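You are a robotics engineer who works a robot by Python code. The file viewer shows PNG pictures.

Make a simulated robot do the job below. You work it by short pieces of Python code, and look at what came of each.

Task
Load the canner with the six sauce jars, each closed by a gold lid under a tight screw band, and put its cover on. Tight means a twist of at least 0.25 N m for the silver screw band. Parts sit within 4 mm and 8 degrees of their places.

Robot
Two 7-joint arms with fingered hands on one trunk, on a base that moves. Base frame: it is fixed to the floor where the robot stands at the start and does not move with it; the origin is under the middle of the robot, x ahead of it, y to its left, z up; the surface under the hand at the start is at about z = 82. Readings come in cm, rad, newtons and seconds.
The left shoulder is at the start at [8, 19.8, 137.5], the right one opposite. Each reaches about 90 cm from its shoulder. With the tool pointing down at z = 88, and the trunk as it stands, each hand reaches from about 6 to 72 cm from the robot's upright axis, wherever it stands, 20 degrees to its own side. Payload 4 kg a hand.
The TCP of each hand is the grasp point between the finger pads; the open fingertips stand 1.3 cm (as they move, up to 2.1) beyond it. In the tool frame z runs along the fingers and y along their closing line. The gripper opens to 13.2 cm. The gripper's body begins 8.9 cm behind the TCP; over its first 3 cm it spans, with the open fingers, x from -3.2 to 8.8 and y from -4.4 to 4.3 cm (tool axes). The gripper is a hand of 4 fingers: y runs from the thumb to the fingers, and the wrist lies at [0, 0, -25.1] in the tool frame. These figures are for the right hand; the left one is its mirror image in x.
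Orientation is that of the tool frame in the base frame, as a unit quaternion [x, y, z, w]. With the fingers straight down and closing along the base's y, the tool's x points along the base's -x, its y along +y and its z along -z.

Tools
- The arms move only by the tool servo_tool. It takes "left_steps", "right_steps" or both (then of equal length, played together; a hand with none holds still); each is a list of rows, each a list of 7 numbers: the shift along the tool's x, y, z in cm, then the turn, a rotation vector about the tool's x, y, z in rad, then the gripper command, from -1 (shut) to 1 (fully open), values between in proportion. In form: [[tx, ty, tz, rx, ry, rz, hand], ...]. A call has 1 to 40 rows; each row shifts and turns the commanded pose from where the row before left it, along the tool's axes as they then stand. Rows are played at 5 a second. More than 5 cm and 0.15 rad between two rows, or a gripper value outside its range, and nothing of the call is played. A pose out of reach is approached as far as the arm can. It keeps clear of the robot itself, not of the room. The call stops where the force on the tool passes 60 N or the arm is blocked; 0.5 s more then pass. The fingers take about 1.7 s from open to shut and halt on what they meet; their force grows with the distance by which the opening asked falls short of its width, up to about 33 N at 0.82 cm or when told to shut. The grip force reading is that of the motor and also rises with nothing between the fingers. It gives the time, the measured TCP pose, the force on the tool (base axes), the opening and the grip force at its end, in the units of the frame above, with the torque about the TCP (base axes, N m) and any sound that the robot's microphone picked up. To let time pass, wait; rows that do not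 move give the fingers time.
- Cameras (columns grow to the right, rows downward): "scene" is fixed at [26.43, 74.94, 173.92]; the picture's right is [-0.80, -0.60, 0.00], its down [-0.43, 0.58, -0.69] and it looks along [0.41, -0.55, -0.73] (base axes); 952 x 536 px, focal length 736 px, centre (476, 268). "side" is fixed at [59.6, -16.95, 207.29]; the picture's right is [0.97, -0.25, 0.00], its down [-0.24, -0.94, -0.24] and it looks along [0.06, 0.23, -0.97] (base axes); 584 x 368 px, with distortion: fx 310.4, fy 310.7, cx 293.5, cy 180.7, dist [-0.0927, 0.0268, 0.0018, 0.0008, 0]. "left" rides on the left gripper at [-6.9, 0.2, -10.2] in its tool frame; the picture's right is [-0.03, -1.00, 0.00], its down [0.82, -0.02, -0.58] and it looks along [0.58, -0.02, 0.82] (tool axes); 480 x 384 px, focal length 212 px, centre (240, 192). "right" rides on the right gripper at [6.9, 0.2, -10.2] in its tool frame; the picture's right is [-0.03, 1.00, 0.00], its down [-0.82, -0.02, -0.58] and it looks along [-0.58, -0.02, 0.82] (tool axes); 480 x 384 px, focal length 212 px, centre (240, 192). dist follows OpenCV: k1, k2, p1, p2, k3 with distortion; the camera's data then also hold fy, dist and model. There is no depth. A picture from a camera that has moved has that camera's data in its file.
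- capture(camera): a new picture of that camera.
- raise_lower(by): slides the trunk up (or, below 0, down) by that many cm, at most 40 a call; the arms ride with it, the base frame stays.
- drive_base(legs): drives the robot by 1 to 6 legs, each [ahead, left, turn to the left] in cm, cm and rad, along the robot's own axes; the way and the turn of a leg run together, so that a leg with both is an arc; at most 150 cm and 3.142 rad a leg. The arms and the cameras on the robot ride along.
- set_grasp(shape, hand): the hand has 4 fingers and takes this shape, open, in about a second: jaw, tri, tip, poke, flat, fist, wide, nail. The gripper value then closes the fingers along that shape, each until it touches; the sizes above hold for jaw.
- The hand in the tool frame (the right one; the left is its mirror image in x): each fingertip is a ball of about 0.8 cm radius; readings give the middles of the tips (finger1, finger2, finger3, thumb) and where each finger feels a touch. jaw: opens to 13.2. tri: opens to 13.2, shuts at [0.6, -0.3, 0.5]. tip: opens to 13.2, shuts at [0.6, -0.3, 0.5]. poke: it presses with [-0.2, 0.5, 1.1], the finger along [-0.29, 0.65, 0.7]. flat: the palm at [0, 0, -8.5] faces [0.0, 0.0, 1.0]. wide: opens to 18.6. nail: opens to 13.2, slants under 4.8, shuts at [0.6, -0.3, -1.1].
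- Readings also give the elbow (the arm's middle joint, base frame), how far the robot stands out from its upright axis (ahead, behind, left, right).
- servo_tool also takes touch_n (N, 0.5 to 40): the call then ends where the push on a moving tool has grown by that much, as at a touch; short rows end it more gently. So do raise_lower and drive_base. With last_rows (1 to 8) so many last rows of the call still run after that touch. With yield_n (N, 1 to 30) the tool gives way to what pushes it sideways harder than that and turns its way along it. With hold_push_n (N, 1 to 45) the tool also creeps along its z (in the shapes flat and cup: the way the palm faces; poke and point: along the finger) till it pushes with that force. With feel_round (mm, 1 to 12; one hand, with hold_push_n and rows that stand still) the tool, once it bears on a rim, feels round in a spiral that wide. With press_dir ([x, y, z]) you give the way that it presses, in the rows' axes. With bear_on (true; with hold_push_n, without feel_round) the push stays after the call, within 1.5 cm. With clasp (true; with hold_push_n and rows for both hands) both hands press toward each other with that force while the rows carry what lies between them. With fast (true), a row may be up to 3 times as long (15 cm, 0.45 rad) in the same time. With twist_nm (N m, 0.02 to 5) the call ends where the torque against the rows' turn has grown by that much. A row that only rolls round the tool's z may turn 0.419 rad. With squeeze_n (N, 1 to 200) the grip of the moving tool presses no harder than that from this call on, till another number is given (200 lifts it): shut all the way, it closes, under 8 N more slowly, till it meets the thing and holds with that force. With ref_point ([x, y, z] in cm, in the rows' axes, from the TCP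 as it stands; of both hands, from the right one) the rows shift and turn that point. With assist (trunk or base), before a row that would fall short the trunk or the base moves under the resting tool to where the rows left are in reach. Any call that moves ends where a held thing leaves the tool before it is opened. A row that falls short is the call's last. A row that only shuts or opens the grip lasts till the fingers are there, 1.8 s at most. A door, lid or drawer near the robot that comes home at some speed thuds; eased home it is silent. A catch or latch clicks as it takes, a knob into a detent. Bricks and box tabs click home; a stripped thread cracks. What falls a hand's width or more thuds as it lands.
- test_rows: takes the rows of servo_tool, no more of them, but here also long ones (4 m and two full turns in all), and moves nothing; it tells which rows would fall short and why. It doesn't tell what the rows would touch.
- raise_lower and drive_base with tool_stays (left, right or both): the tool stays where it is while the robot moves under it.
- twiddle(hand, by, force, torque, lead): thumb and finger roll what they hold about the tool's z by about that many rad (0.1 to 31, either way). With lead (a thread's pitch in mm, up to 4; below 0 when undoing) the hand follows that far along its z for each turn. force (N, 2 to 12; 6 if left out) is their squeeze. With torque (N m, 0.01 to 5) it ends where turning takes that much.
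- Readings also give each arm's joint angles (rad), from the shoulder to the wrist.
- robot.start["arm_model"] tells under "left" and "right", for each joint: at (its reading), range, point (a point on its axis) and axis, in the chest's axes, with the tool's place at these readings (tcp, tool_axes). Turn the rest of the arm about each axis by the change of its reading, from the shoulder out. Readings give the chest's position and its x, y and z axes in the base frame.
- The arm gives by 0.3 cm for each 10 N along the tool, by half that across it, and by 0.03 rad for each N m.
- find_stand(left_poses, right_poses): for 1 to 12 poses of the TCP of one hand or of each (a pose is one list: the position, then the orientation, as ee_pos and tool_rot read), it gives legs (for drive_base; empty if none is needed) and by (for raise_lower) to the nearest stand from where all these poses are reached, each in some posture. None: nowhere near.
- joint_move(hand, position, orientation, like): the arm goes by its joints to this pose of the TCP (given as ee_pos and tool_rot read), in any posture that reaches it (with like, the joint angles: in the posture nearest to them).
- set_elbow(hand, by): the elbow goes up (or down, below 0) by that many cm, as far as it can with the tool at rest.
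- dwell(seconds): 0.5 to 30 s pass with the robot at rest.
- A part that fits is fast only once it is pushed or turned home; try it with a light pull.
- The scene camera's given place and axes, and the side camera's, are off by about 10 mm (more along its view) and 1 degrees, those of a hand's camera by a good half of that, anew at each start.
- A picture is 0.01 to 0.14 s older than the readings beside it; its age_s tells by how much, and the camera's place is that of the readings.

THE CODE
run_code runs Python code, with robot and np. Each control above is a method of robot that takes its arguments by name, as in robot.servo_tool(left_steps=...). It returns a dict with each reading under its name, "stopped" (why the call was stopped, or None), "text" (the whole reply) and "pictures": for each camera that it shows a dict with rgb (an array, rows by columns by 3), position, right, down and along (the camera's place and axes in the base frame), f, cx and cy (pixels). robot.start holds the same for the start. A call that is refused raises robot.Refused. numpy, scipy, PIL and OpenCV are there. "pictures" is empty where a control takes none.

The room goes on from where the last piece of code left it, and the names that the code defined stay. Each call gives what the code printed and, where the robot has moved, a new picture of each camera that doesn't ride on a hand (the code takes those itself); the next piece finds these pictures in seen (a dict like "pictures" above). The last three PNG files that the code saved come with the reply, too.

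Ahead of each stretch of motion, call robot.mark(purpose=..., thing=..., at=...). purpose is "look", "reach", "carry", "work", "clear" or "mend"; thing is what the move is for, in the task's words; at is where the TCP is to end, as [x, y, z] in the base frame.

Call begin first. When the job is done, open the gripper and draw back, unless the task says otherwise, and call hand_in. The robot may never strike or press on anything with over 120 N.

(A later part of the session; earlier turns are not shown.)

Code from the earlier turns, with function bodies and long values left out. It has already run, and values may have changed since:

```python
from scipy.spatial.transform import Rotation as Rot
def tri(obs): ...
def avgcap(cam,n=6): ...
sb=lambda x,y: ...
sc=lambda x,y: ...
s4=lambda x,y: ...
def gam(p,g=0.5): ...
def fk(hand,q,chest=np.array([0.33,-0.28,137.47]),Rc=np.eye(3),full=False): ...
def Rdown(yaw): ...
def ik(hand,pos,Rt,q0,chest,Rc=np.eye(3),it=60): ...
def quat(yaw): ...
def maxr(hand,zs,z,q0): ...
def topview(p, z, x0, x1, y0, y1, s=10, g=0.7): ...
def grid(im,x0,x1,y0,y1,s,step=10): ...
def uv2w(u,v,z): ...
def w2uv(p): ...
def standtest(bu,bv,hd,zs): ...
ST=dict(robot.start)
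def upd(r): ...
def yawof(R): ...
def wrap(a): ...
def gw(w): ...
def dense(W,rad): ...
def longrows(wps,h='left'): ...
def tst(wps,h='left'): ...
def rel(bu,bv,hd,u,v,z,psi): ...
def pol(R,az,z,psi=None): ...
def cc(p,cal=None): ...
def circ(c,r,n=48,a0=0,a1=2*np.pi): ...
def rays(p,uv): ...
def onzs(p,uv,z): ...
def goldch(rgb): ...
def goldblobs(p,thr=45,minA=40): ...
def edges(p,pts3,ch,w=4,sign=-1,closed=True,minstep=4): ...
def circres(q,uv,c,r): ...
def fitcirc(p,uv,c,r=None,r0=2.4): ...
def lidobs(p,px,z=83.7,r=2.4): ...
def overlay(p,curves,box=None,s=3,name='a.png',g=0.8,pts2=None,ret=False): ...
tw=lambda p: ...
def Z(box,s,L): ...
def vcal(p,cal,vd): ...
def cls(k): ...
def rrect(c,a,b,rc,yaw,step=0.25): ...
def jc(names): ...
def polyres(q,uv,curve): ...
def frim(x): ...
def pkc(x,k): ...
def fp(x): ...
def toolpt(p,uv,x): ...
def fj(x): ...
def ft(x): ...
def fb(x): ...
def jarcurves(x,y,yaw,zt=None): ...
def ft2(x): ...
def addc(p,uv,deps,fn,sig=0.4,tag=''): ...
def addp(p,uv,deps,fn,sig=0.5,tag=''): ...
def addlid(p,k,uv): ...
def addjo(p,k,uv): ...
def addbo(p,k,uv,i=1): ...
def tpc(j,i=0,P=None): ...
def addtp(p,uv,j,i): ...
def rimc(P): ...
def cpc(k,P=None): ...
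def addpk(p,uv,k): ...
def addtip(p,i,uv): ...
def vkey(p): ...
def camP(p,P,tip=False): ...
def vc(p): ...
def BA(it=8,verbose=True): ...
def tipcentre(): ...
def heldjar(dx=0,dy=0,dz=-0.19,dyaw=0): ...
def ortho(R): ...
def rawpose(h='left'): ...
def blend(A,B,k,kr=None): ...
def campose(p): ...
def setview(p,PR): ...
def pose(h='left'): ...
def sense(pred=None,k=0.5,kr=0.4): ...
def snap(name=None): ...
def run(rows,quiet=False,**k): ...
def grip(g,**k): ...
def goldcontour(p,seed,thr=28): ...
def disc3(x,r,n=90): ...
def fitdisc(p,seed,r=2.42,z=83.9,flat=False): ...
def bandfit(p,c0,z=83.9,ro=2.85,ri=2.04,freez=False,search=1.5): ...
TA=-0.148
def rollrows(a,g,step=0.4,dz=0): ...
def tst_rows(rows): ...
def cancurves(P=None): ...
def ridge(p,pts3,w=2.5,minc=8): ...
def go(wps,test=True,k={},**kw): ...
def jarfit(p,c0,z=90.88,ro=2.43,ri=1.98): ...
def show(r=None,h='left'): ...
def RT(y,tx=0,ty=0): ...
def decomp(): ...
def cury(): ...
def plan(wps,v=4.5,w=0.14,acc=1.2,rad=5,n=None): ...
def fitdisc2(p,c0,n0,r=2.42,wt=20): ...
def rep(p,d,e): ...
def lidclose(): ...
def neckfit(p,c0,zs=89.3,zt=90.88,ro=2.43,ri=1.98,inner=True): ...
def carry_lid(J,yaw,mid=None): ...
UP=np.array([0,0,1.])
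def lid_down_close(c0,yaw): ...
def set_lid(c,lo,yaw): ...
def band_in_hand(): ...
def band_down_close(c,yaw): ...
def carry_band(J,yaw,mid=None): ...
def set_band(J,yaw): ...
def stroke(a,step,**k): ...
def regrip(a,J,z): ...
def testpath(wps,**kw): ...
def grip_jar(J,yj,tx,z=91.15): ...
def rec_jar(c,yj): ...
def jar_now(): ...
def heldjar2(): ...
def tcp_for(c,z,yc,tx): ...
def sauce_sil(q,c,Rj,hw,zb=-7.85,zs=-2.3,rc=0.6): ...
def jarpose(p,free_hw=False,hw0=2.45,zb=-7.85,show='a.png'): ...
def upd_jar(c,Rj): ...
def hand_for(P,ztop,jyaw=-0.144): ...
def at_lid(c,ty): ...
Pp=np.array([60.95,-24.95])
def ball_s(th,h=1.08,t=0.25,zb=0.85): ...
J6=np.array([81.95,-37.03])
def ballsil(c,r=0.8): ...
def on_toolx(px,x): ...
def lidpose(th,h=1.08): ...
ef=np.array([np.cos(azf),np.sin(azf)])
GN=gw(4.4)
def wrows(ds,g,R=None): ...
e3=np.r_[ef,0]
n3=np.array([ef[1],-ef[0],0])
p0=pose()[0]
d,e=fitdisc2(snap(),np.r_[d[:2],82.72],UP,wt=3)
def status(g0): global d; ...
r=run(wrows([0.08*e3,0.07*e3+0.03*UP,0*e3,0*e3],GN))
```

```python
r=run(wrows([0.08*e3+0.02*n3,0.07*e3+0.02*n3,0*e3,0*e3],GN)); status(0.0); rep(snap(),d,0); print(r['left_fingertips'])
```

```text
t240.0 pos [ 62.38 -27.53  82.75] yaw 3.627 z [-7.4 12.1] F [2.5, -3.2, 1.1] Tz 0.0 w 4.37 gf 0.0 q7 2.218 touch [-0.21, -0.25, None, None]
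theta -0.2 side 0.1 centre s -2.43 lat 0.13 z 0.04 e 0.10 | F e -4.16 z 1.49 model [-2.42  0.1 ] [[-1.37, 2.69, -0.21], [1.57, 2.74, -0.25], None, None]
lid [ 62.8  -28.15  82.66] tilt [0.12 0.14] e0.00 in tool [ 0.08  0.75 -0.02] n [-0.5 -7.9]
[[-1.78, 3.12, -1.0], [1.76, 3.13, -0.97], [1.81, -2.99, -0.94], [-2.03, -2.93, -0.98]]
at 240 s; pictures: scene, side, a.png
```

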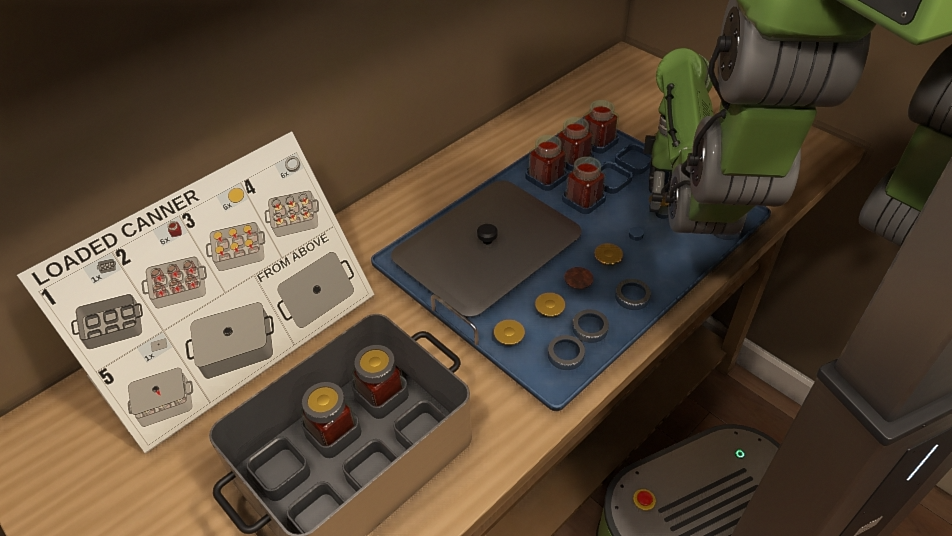

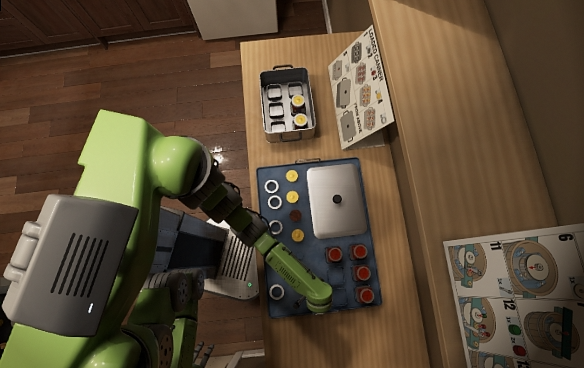

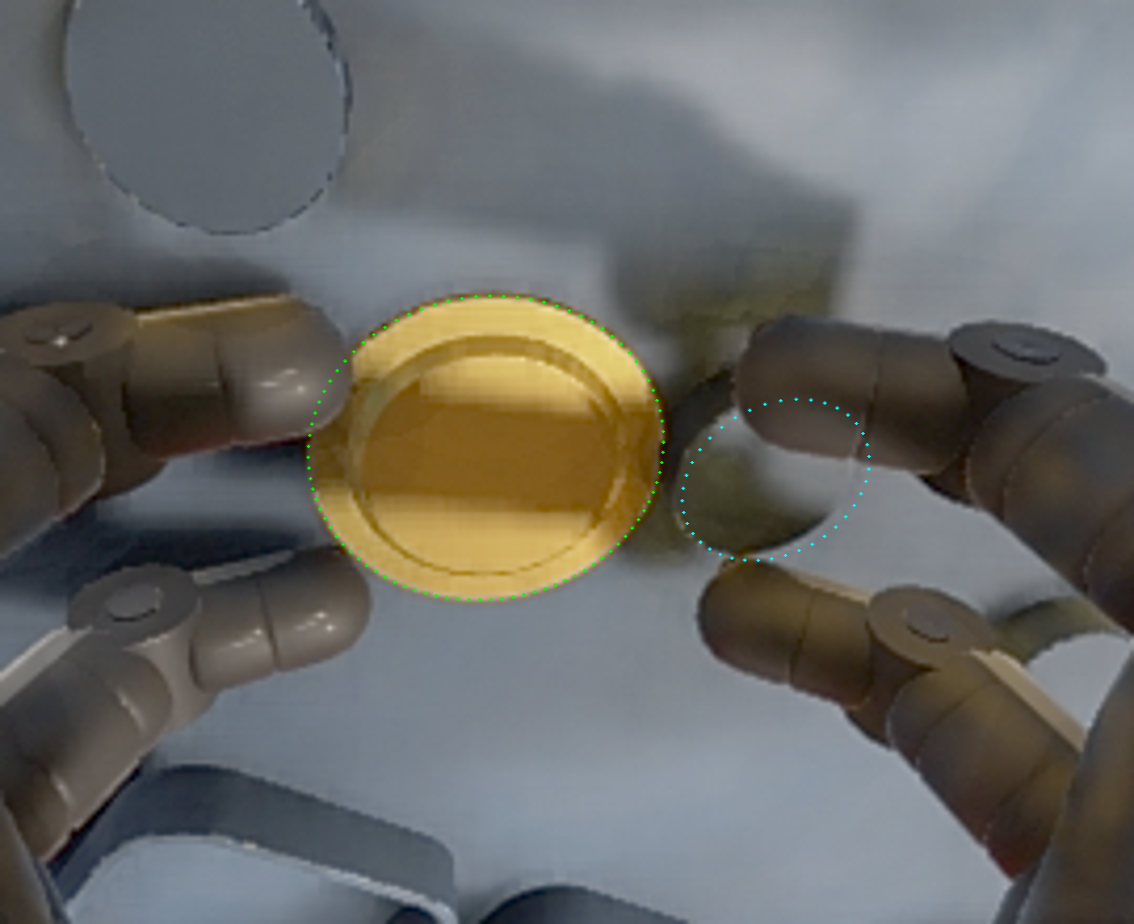

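```python
def arc(t0,t1,n,extra=0.0):
    ths=np.radians(np.linspace(t0,t1,n+1)); P=np.array([lidpose(t)[0] for t in ths]); D=np.diff(P,axis=0)
    ds=[]
    for i,x in enumerate(D):
        t=ths[i+1]; x=x+extra/n*np.array([np.cos(t),-np.sin(t)]); ds.append(x[0]*e3+x[1]*UP)
    return run(wrows(ds+[0*e3]*2,GN))
r=arc(0,30,6); status(np.radians(30)); print(r['left_fingertips'])
```

```text
t242.0 pos [ 62.12 -26.98  84.96] yaw 3.627 z [-7.4 12.2] F [2.2, -3.2, 2.0] Tz 0.01 w 4.28 gf 0.1 q7 2.126 touch [-0.25, -0.45, None, None]
theta 32.6 side -0.7 centre s -2.08 lat 0.20 z 1.36 e 0.11 | F e -3.40 z 2.11 model [-2.13  1.3 ] [[-1.44, 2.59, -0.25], [1.43, 2.61, -0.45], None, None]
[[-1.81, 3.03, -1.11], [1.73, 2.9, -1.11], [1.81, -2.99, -0.94], [-2.03, -2.93, -0.98]]
at 242 s; pictures: scene, side, a.png
```

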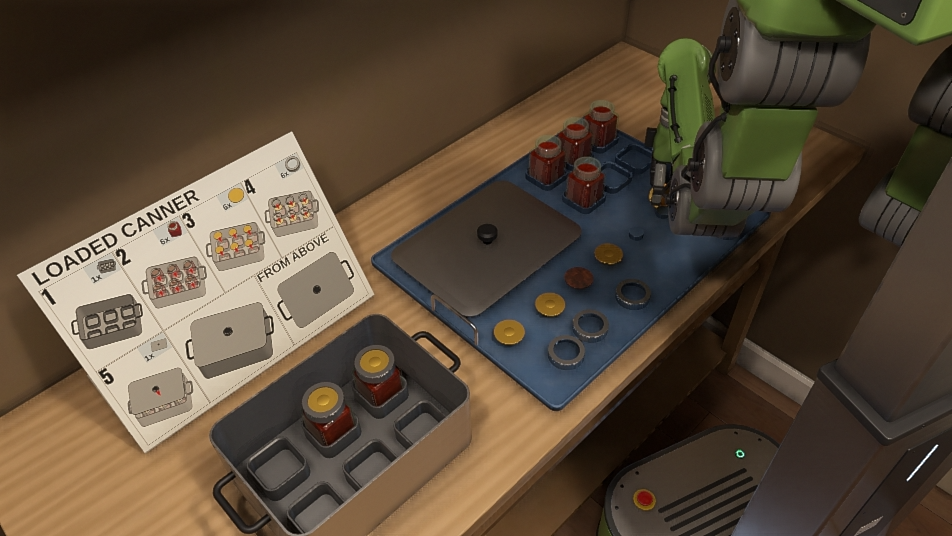

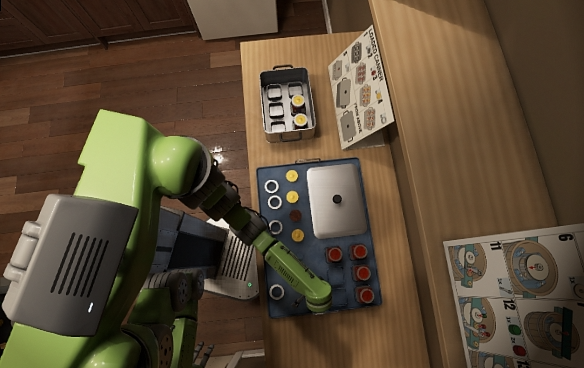

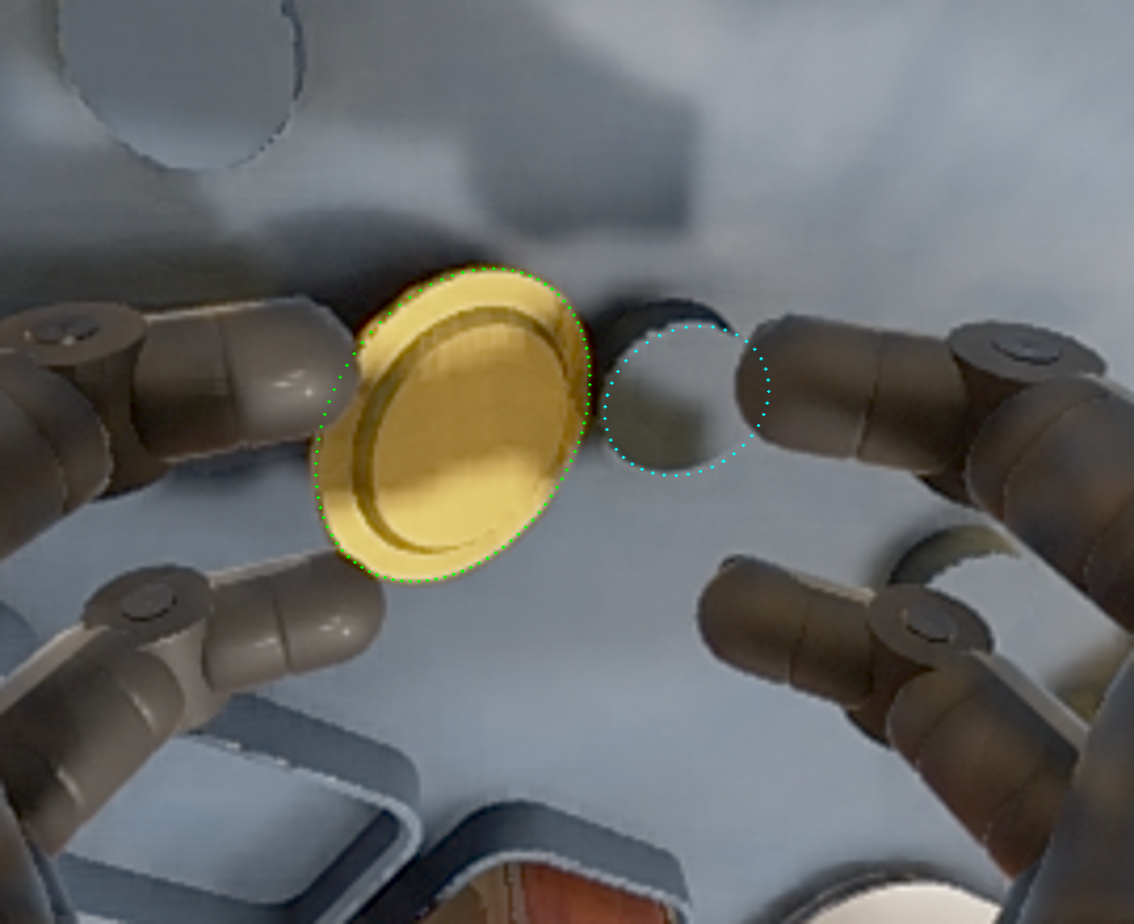

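```python
r=arc(30,60,6,-0.02); status(np.radians(62)); print(r['left_fingertips'])
```

```text
t243.8 pos [ 61.38 -25.58  86.53] yaw 3.627 z [-7.5 12.2] F [-1.6, 0.2, 0.0] Tz 0.0 w 4.29 gf 0.0 q7 2.03 touch None
theta 62.6 side 0.3 centre s -1.13 lat -0.02 z 2.12 e 0.11 | F e -0.09 z 0.38 model [-1.2   2.18] [[-1.44, 2.59, -0.25], [1.43, 2.61, -0.45], None, None]
[[-1.81, 3.03, -1.11], [1.69, 3.07, -1.05], [1.81, -2.99, -0.94], [-2.03, -2.93, -0.98]]
at 244 s; pictures: scene, side, a.png
```

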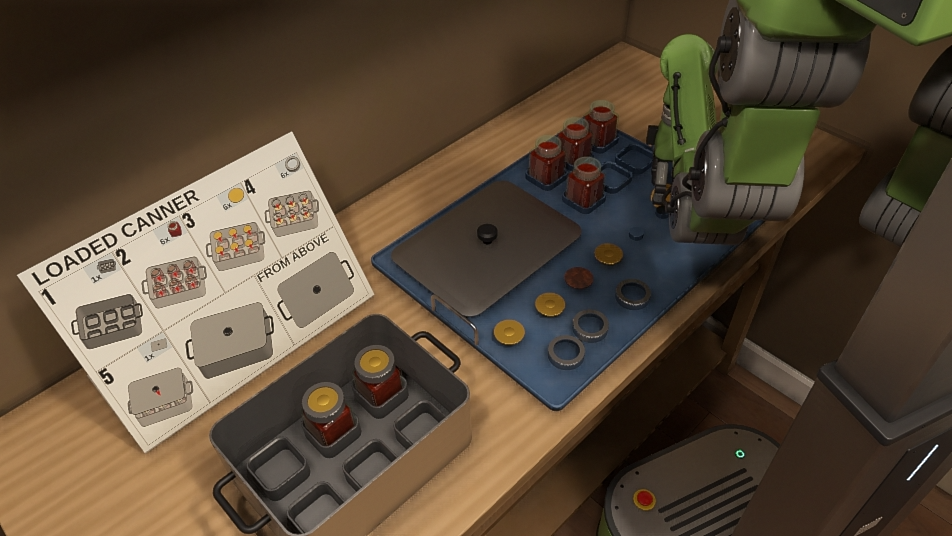

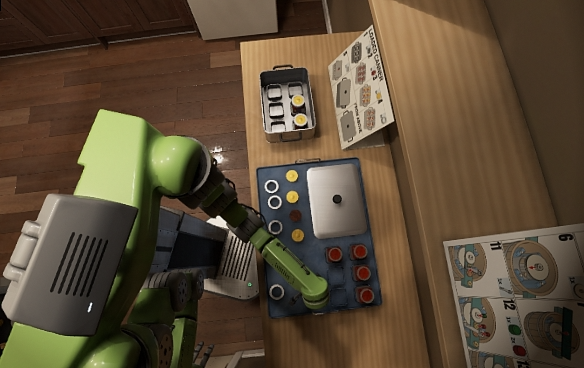

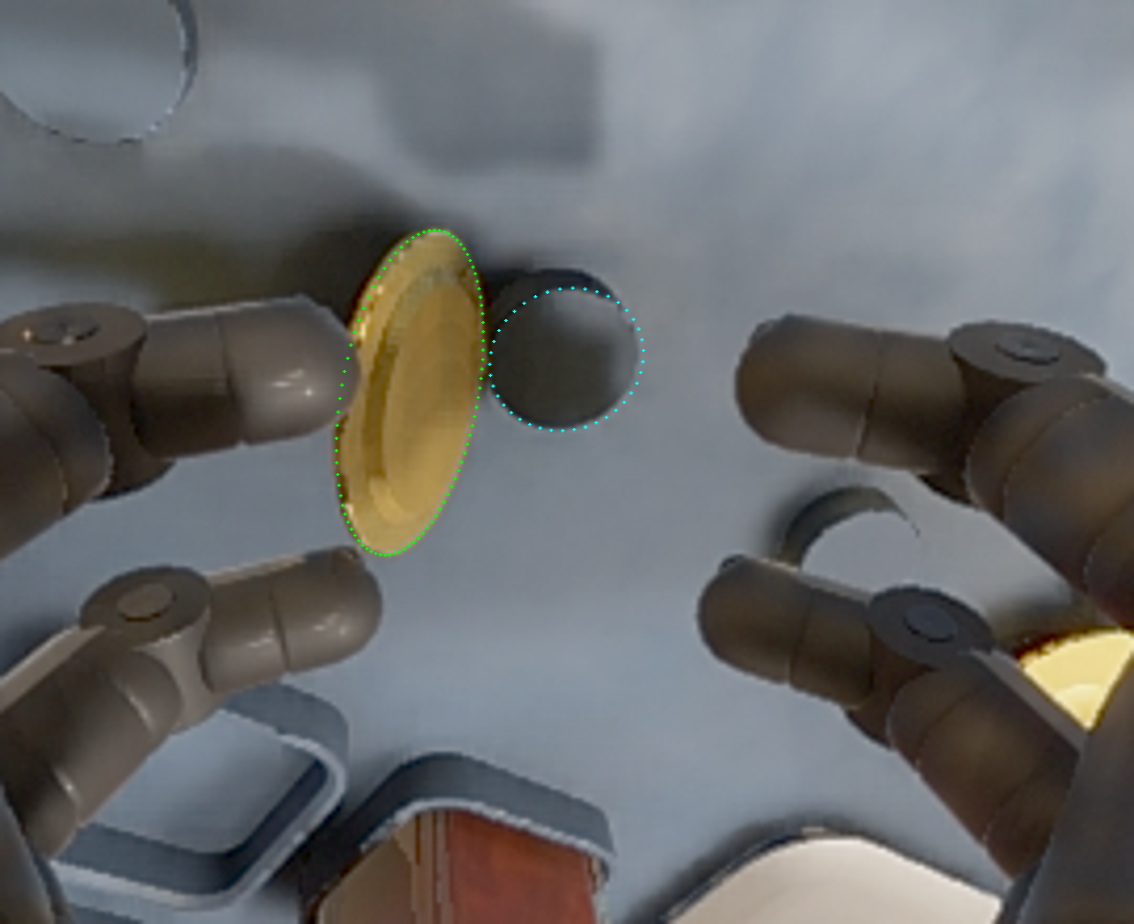

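```python
r=arc(60,85,5,0.1); status(np.radians(86)); print(r['left_fingertips'])
```

```text
t245.6 pos [ 60.65 -24.08  86.97] yaw 3.627 z [-7.5 12.3] F [0.2, 0.2, -0.2] Tz 0.01 w 4.29 gf 0.1 q7 1.981 touch None
theta 89.0 side -1.3 centre s -0.14 lat -0.57 z 2.93 e 0.20 | F e 0.01 z -0.34 model [-0.42  2.42] [[-1.44, 2.59, -0.25], [1.43, 2.61, -0.45], None, None]
[[-1.81, 3.03, -1.11], [1.69, 3.07, -1.05], [1.81, -2.99, -0.94], [-2.03, -2.93, -0.98]]
at 246 s; pictures: scene, side, a.png
```

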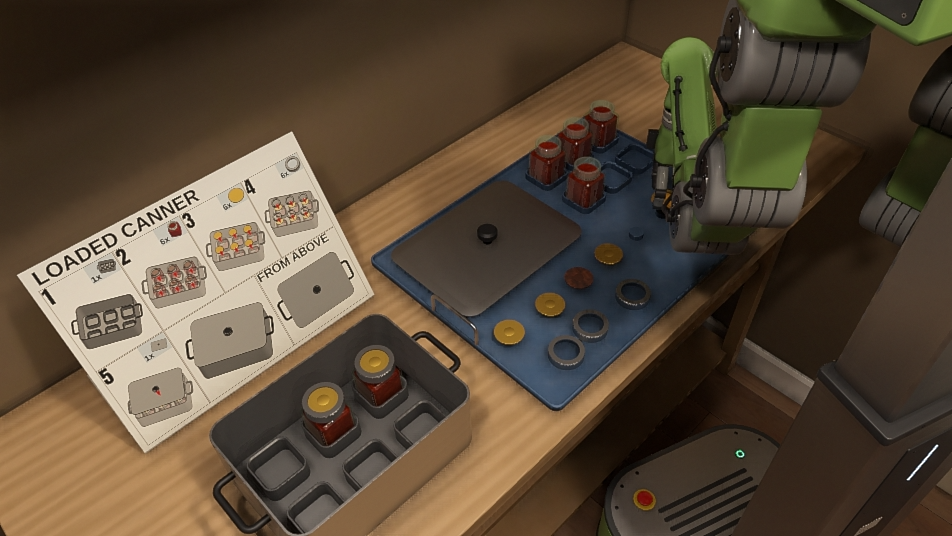

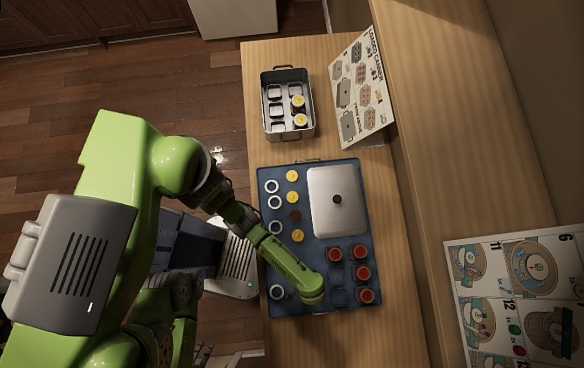

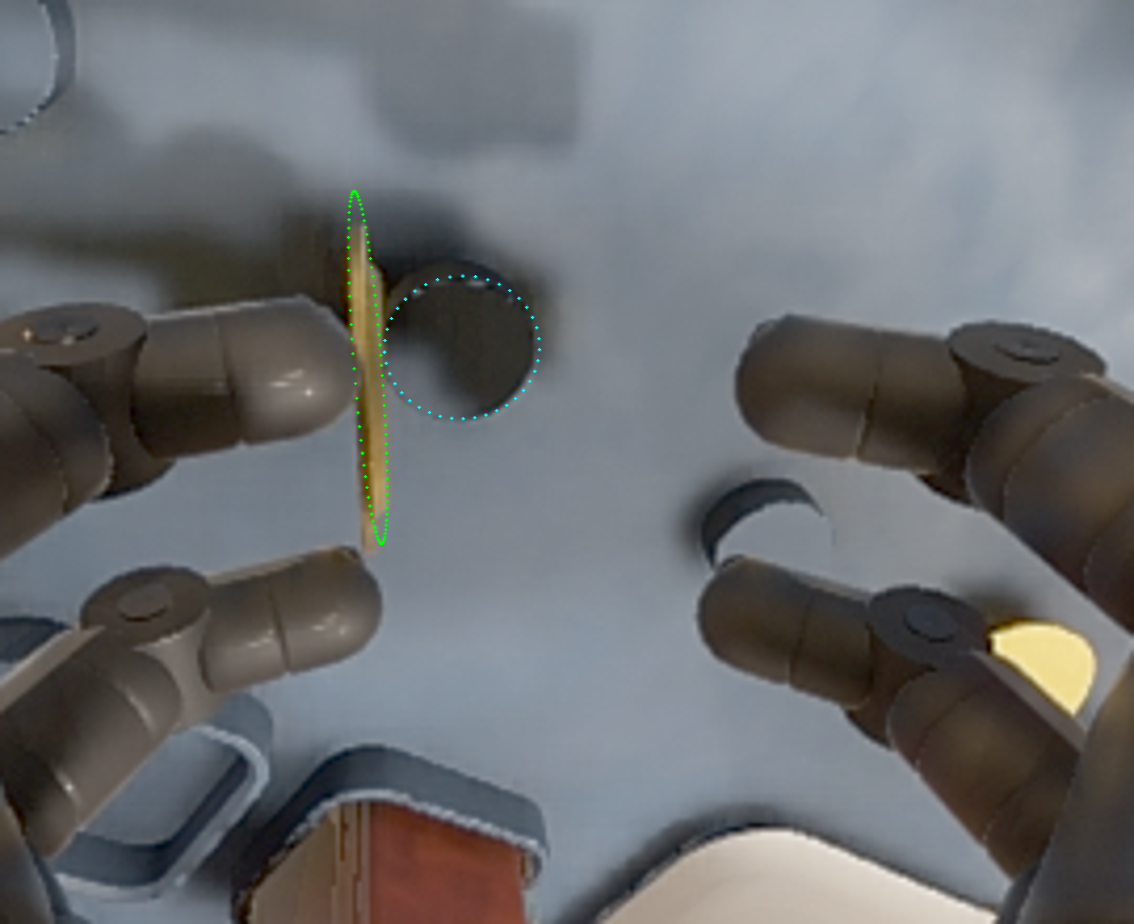

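```python
r=arc(85,110,6,0.06)
try:
    d,e=fitdisc2(snap(),np.r_[Pp-0.3*ef,83.95],UP,wt=2); rep(snap(),d,e); print(d[:2]-Pp)
    overlay(snap(),[disc3(d,2.42),circ([*Pp,83.68],1.27,40)],(60,20,400,290),3.2,'a.png',0.55)
except Exception as ex:
    print(ex); overlay(snap(),[],None,2.5,'a.png',0.55)
print([l for l in r['text'].split('\n') if 'sound' in l or 'hear' in l or 'thud' in l])
```

```text
t247.3 pos [ 59.94 -22.81  86.73] yaw 3.627 z [-7.5 12.3] F [0.9, -0.4, 0.6] Tz 0.03 w 4.29 gf 0.1 q7 1.97 touch None
lid [ 61.29 -25.69  84.01] tilt [0.34 0.48] e0.09 in tool [-0.12  3.54  2.23] n [-0.3 -7.7]
[ 0.34 -0.74]
[]
at 247 s; pictures: scene, side, a.png
```

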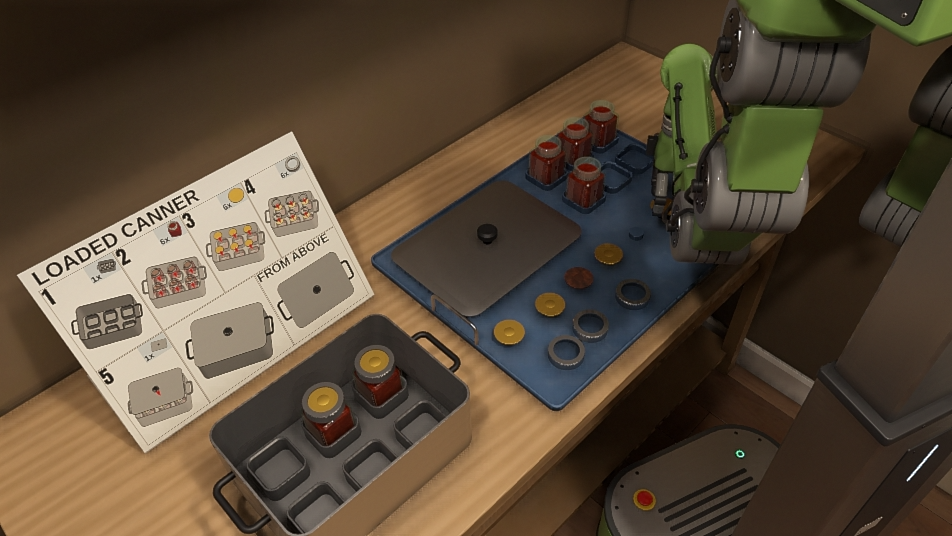

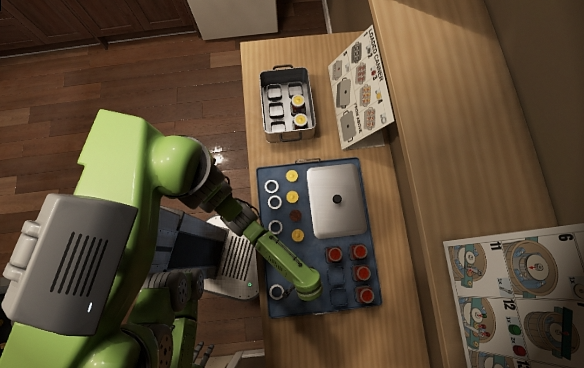

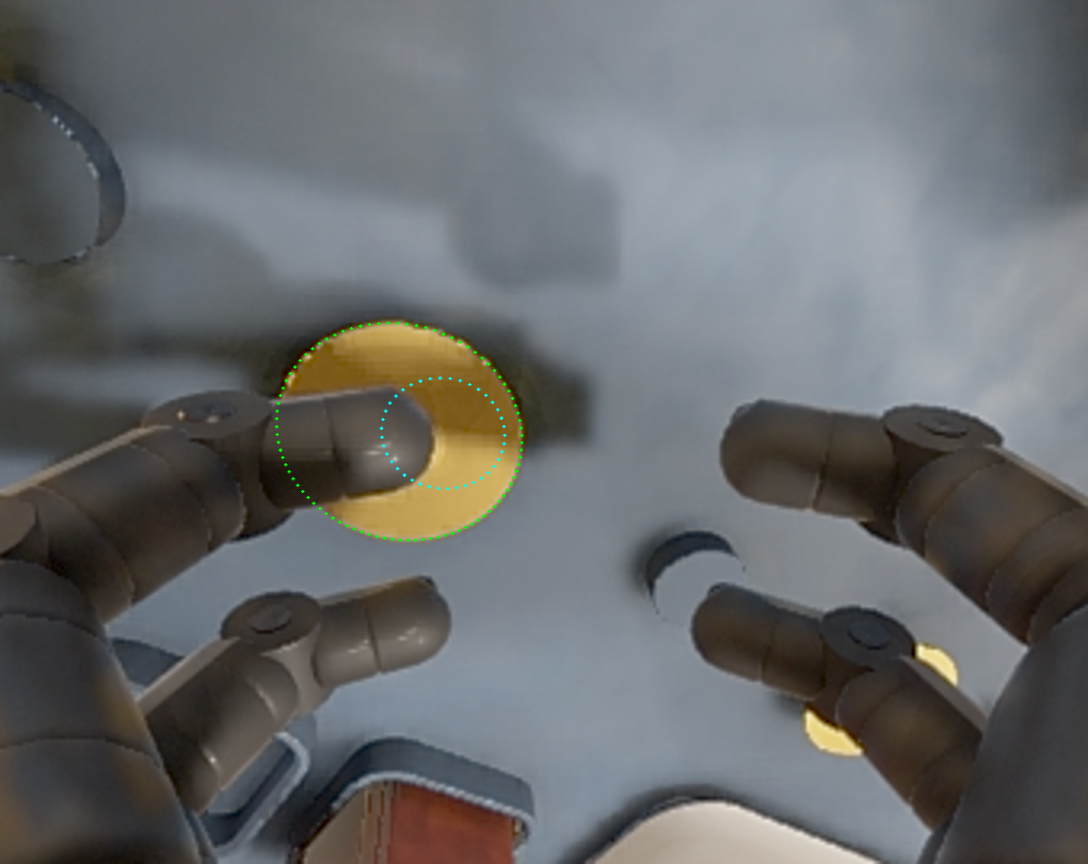

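```python
GN=gw(4.6); yl=3.5
def nail_down(c0,yaw,zt=-0.58):
    d,e=fitdisc2(snap(),np.r_[c0[:2],83.96],UP); rep(snap(),d,e); p,R=pose()
    assert e<0.3 and abs(d[2]-83.96)<0.25 and np.linalg.norm(d[:2]-p[:2])<0.8
    t=d[:2]-(Rdown(yaw)@[0.07,-0.02,0])[:2]; z=0.5*(d[2]+83.94)+zt
    r=go([[t[0],t[1],z+0.9,yaw,GN],[t[0],t[1],z,yaw,GN]],v=0.6,rad=0.2)
    d,e=fitdisc2(snap(),d[:3],UP); rep(snap(),d,e); return d
def nail_close(d,zt=-0.58):
    p,R=pose(); t=R.T@(d[:3]-p)-[0.07,-0.02,zt]; t=np.clip(t,-0.2,0.2)
    r=run([[float(t[0]),float(t[1]),float(t[2]),0,0,0,gw(4.2)],[0,0,0,0,0,0,-1.0],[0,0,0,0,0,0,-1.0]],squeeze_n=5)
    d,e=fitdisc2(snap(),d[:3],UP,wt=3); rep(snap(),d,e); print(r['left_fingertips'],r.get('left_touch'))
    overlay(snap(),[disc3(d,2.42)],(130,90,350,290),5,'a.png',0.55)
    return d
robot.mark(purpose='reach',thing='gold lid',at=[float(d[0]),float(d[1]),83.4])
r=go([[d[0],d[1],85.6,yl,GN],[d[0],d[1],84.8,yl,GN]],v=1.2,rad=0.8,k=dict(squeeze_n=12))
d=nail_down(d,yl)
overlay(snap(),[disc3(d,2.42)],(130,90,350,290),5,'a.png',0.55); print(ST['left_fingertips'])
```

```text
t248.5 pos [ 61.31 -25.69  84.81] yaw 3.501 z [0.  0.1] F [0.4, 0.3, -0.8] Tz 0.0 w 4.38 gf 0.1 q7 2.115 touch None
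lid [ 61.32 -25.69  83.96] tilt [ 0.15 -0.53] e0.11 in tool [0.01 0.01 0.85] n [-0.5 -0.1]
t249.4 pos [ 61.24 -25.71  83.37] yaw 3.498 z [0.  0.2] F [0.3, 0.0, -0.4] Tz 0.0 w 4.38 gf 0.1 q7 2.152 touch None
lid [ 61.28 -25.66  83.89] tilt [-0.14  0.15] e0.11 in tool [ 0.05 -0.03 -0.52] n [ 0.2 -0.2]
[[-1.79, 3.16, -1.13], [1.87, 3.1, -1.12], [1.81, -2.99, -0.94], [-1.88, -3.11, -1.15]]
at 249 s; pictures: scene, side, a.png
```

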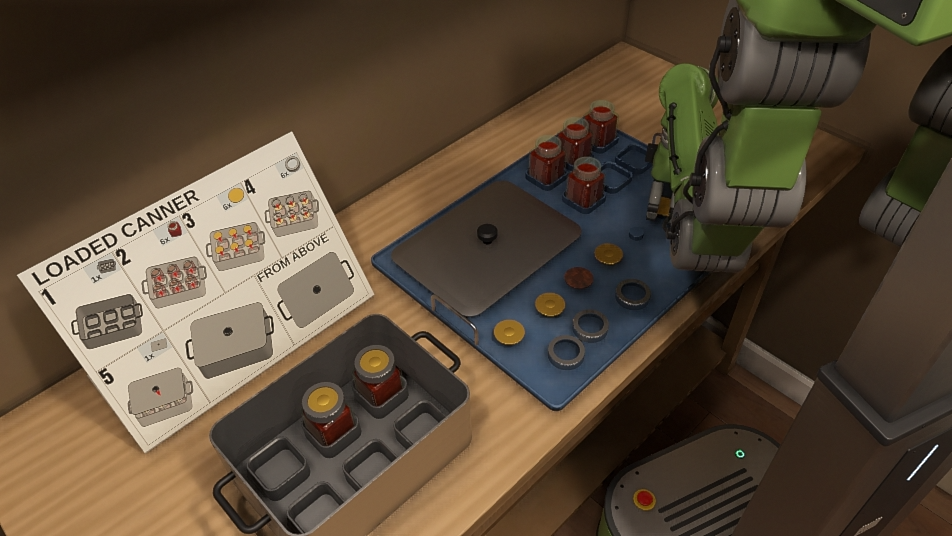

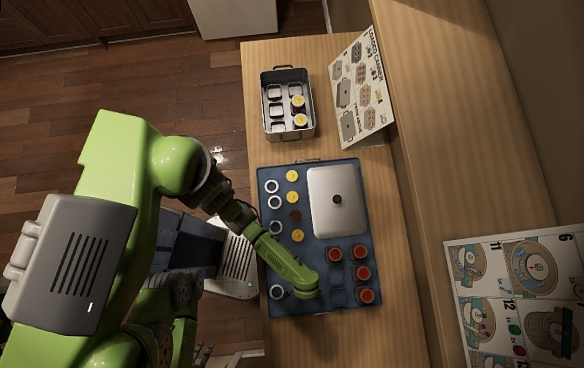

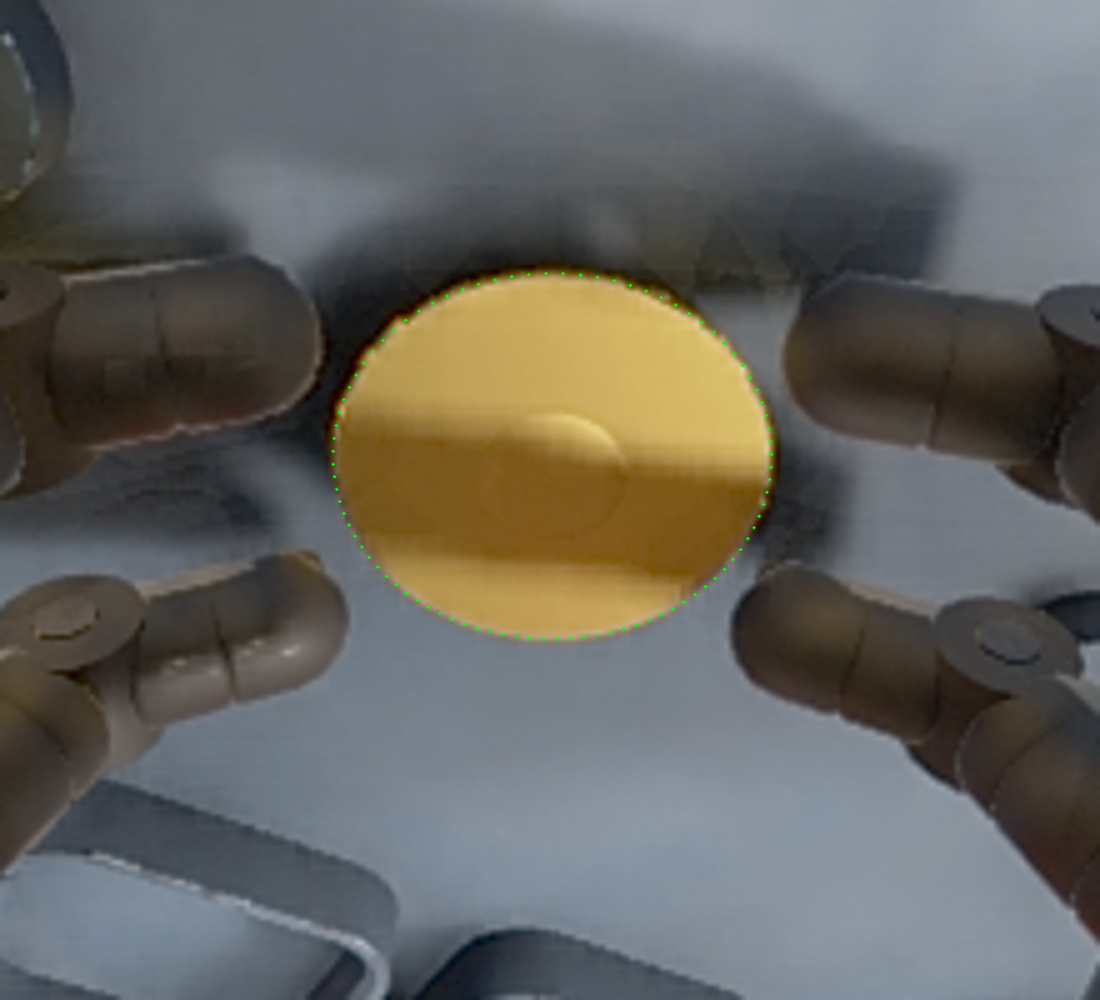

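```python
d=nail_close(d)
r=run([[0,0,-0.3,0,0,0,-1.0],[0,0,-0.3,0,0,0,-1.0],[0,0,0,0,0,0,-1.0],[0,0,0,0,0,0,-1.0]]); print(r['left_fingertips'],r.get('left_touch'))
d,e=fitdisc2(snap(),d[:3]+[0,0,0.45],UP,wt=3); rep(snap(),d,e)
overlay(snap(),[disc3(d,2.42)],(130,90,350,290),5,'b.png',0.55)
```

```text
t250.9 pos [ 61.22 -25.74  83.37] yaw 3.497 z [0.  0.2] F [0.5, -1.1, 2.4] Tz 0.0 w 2.99 gf 5.2 q7 2.155 touch [-0.51, -0.53, -0.45, -0.45]
lid [ 61.21 -25.74  83.88] tilt [0.36 0.24] e0.22 in tool [-0.   -0.   -0.51] n [0.2 0.3]
[[-1.74, 2.19, -1.2], [1.77, 2.21, -1.08], [1.8, -2.18, -1.15], [-1.97, -2.38, -1.18]] [[-1.53, 1.82, -0.51], [1.51, 1.76, -0.53], [1.51, -1.9, -0.45], [-1.51, -1.94, -0.45]]
t251.8 pos [ 61.18 -25.75  83.88] yaw 3.497 z [0.  0.3] F [0.6, -0.2, 0.1] Tz 0.01 w 2.95 gf 4.7 q7 2.142 touch [-0.54, -0.49, -0.49, -0.5]
[[-1.74, 2.19, -1.2], [1.77, 2.21, -1.08], [1.8, -2.18, -1.15], [-1.93, -2.38, -1.17]] [[-1.5, 1.88, -0.54], [1.45, 1.76, -0.49], [1.49, -1.88, -0.49], [-1.5, -1.97, -0.5]]
lid [ 61.19 -25.69  84.31] tilt [-0.39 -0.49] e0.13 in tool [ 0.03 -0.05 -0.43] n [-0.2 -0.7]
at 252 s; pictures: scene, side, a.png, b.png
```

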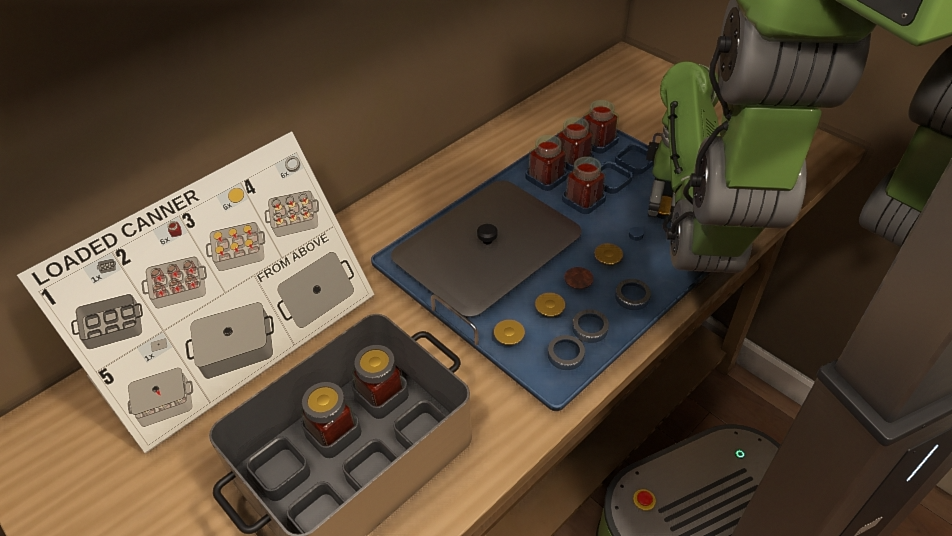

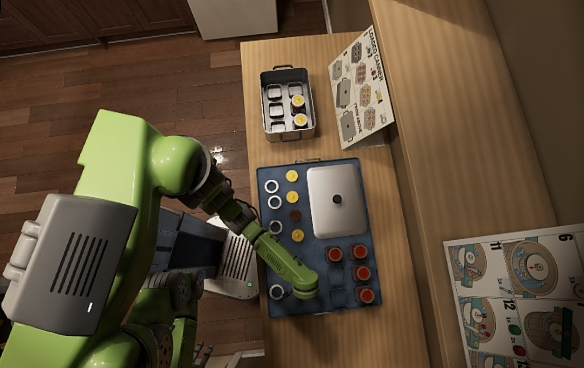

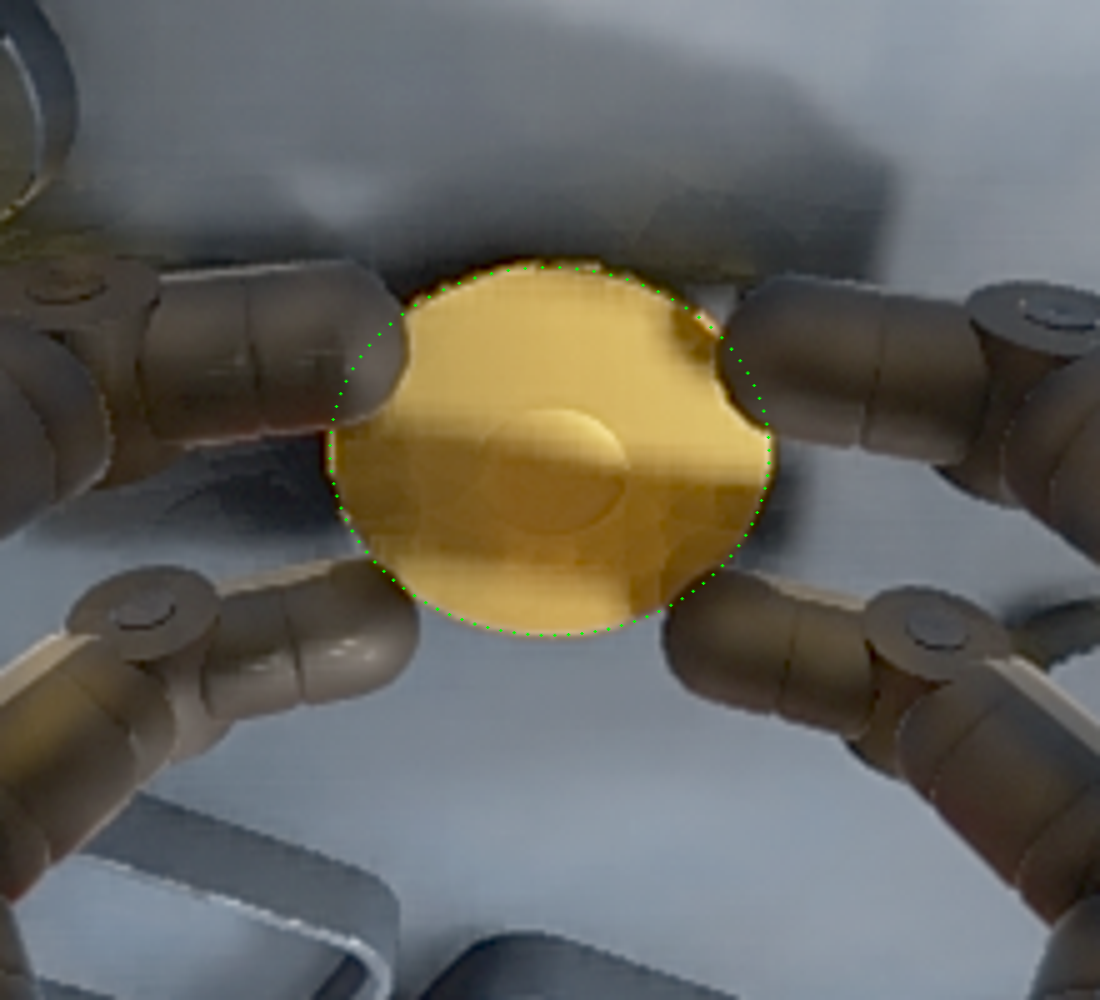

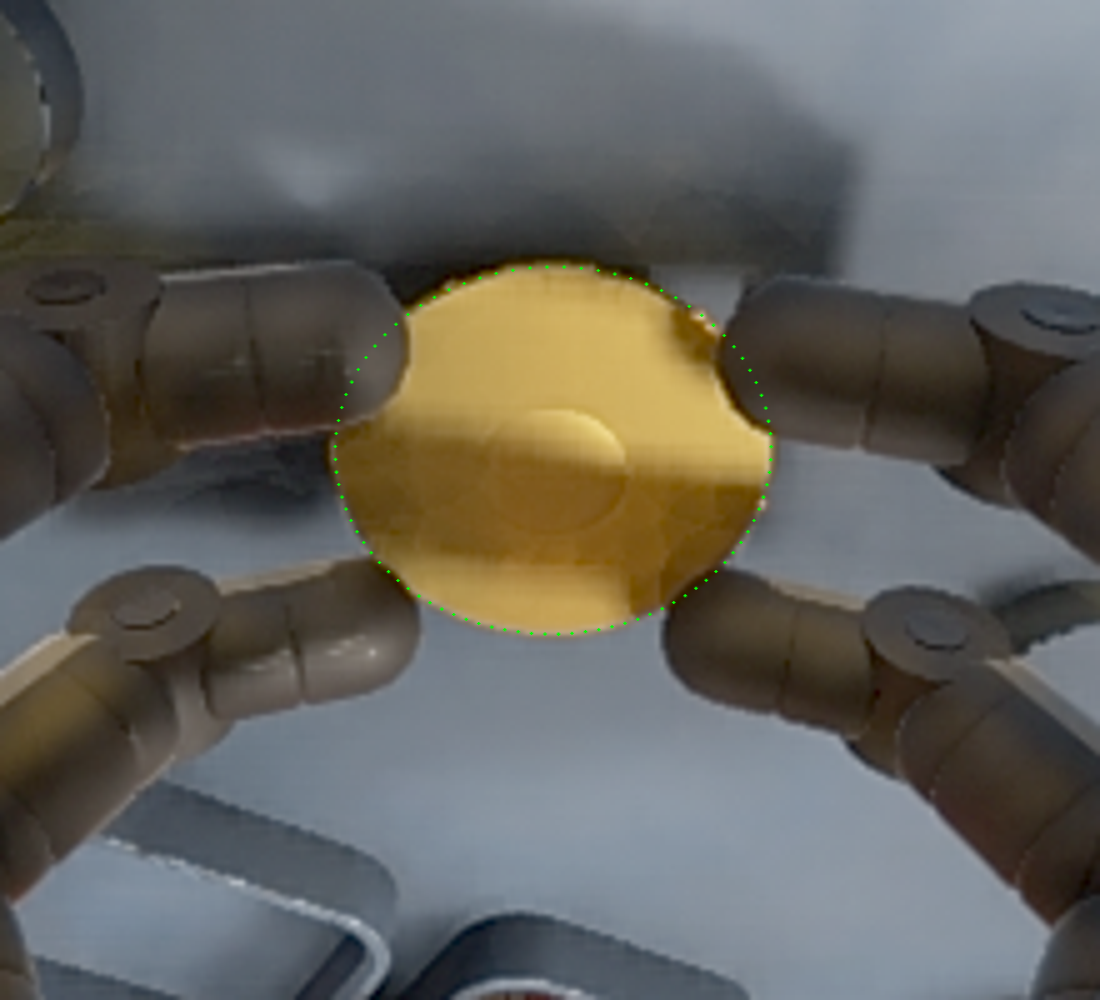

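```python
def carry_lid2(J,yaw,mid=None):
    robot.mark(purpose='carry',thing='gold lid onto the sauce jar',at=[float(J[0]),float(J[1]),90.75])
    p,R=pose(); y=cury()
    w=[[p[0],p[1],94.0,y,-1]]+([] if mid is None else [[*mid,94.0,(y+yaw)/2,-1]])+[[J[0],J[1],94.0,yaw,-1],[J[0],J[1],93.2,yaw,-1]]
    r=go(w,v=3.5,acc=0.8,rad=[4]+([] if mid is None else [8])+[1.0])
    p,R=pose(); d,e=fitdisc2(snap(),p+R@[0.03,0,-0.45],UP,wt=3); rep(snap(),d,e); assert e<0.35 and np.hypot(d[3],d[4])<0.1
    c,e,ee=neckfit(snap(),J); print('neck',c,e,len(ee),'off',c-J)
    overlay(snap(),[disc3(d,2.42)]+jarcurves(c[0],c[1],TA,90.88),(170,70,310,230),5,'a.png',0.7,pts2=ee)
    return c,R.T@(d[:3]-p)
yl=3.2
c,lo=carry_lid2(J6,yl); print(c,lo)
```

```text
t255.0 pos [ 81.96 -37.05  93.19] yaw 3.200 z [-0.  0.] F [0.6, -0.5, -0.8] Tz 0.02 w 2.94 gf 5.1 q7 1.798 touch [-0.53, -0.49, -0.47, -0.45]
lid [ 81.94 -36.99  93.63] tilt [-0.18 -0.19] e0.24 in tool [-0.01 -0.05 -0.43] n [-0.2 -0.2]
neck [ 82.07 -37.24] 0.29494543289253594 62 off [ 0.12 -0.21]
[ 82.07 -37.24] [-0.01 -0.05 -0.43]
at 255 s; pictures: scene, side, a.png
```

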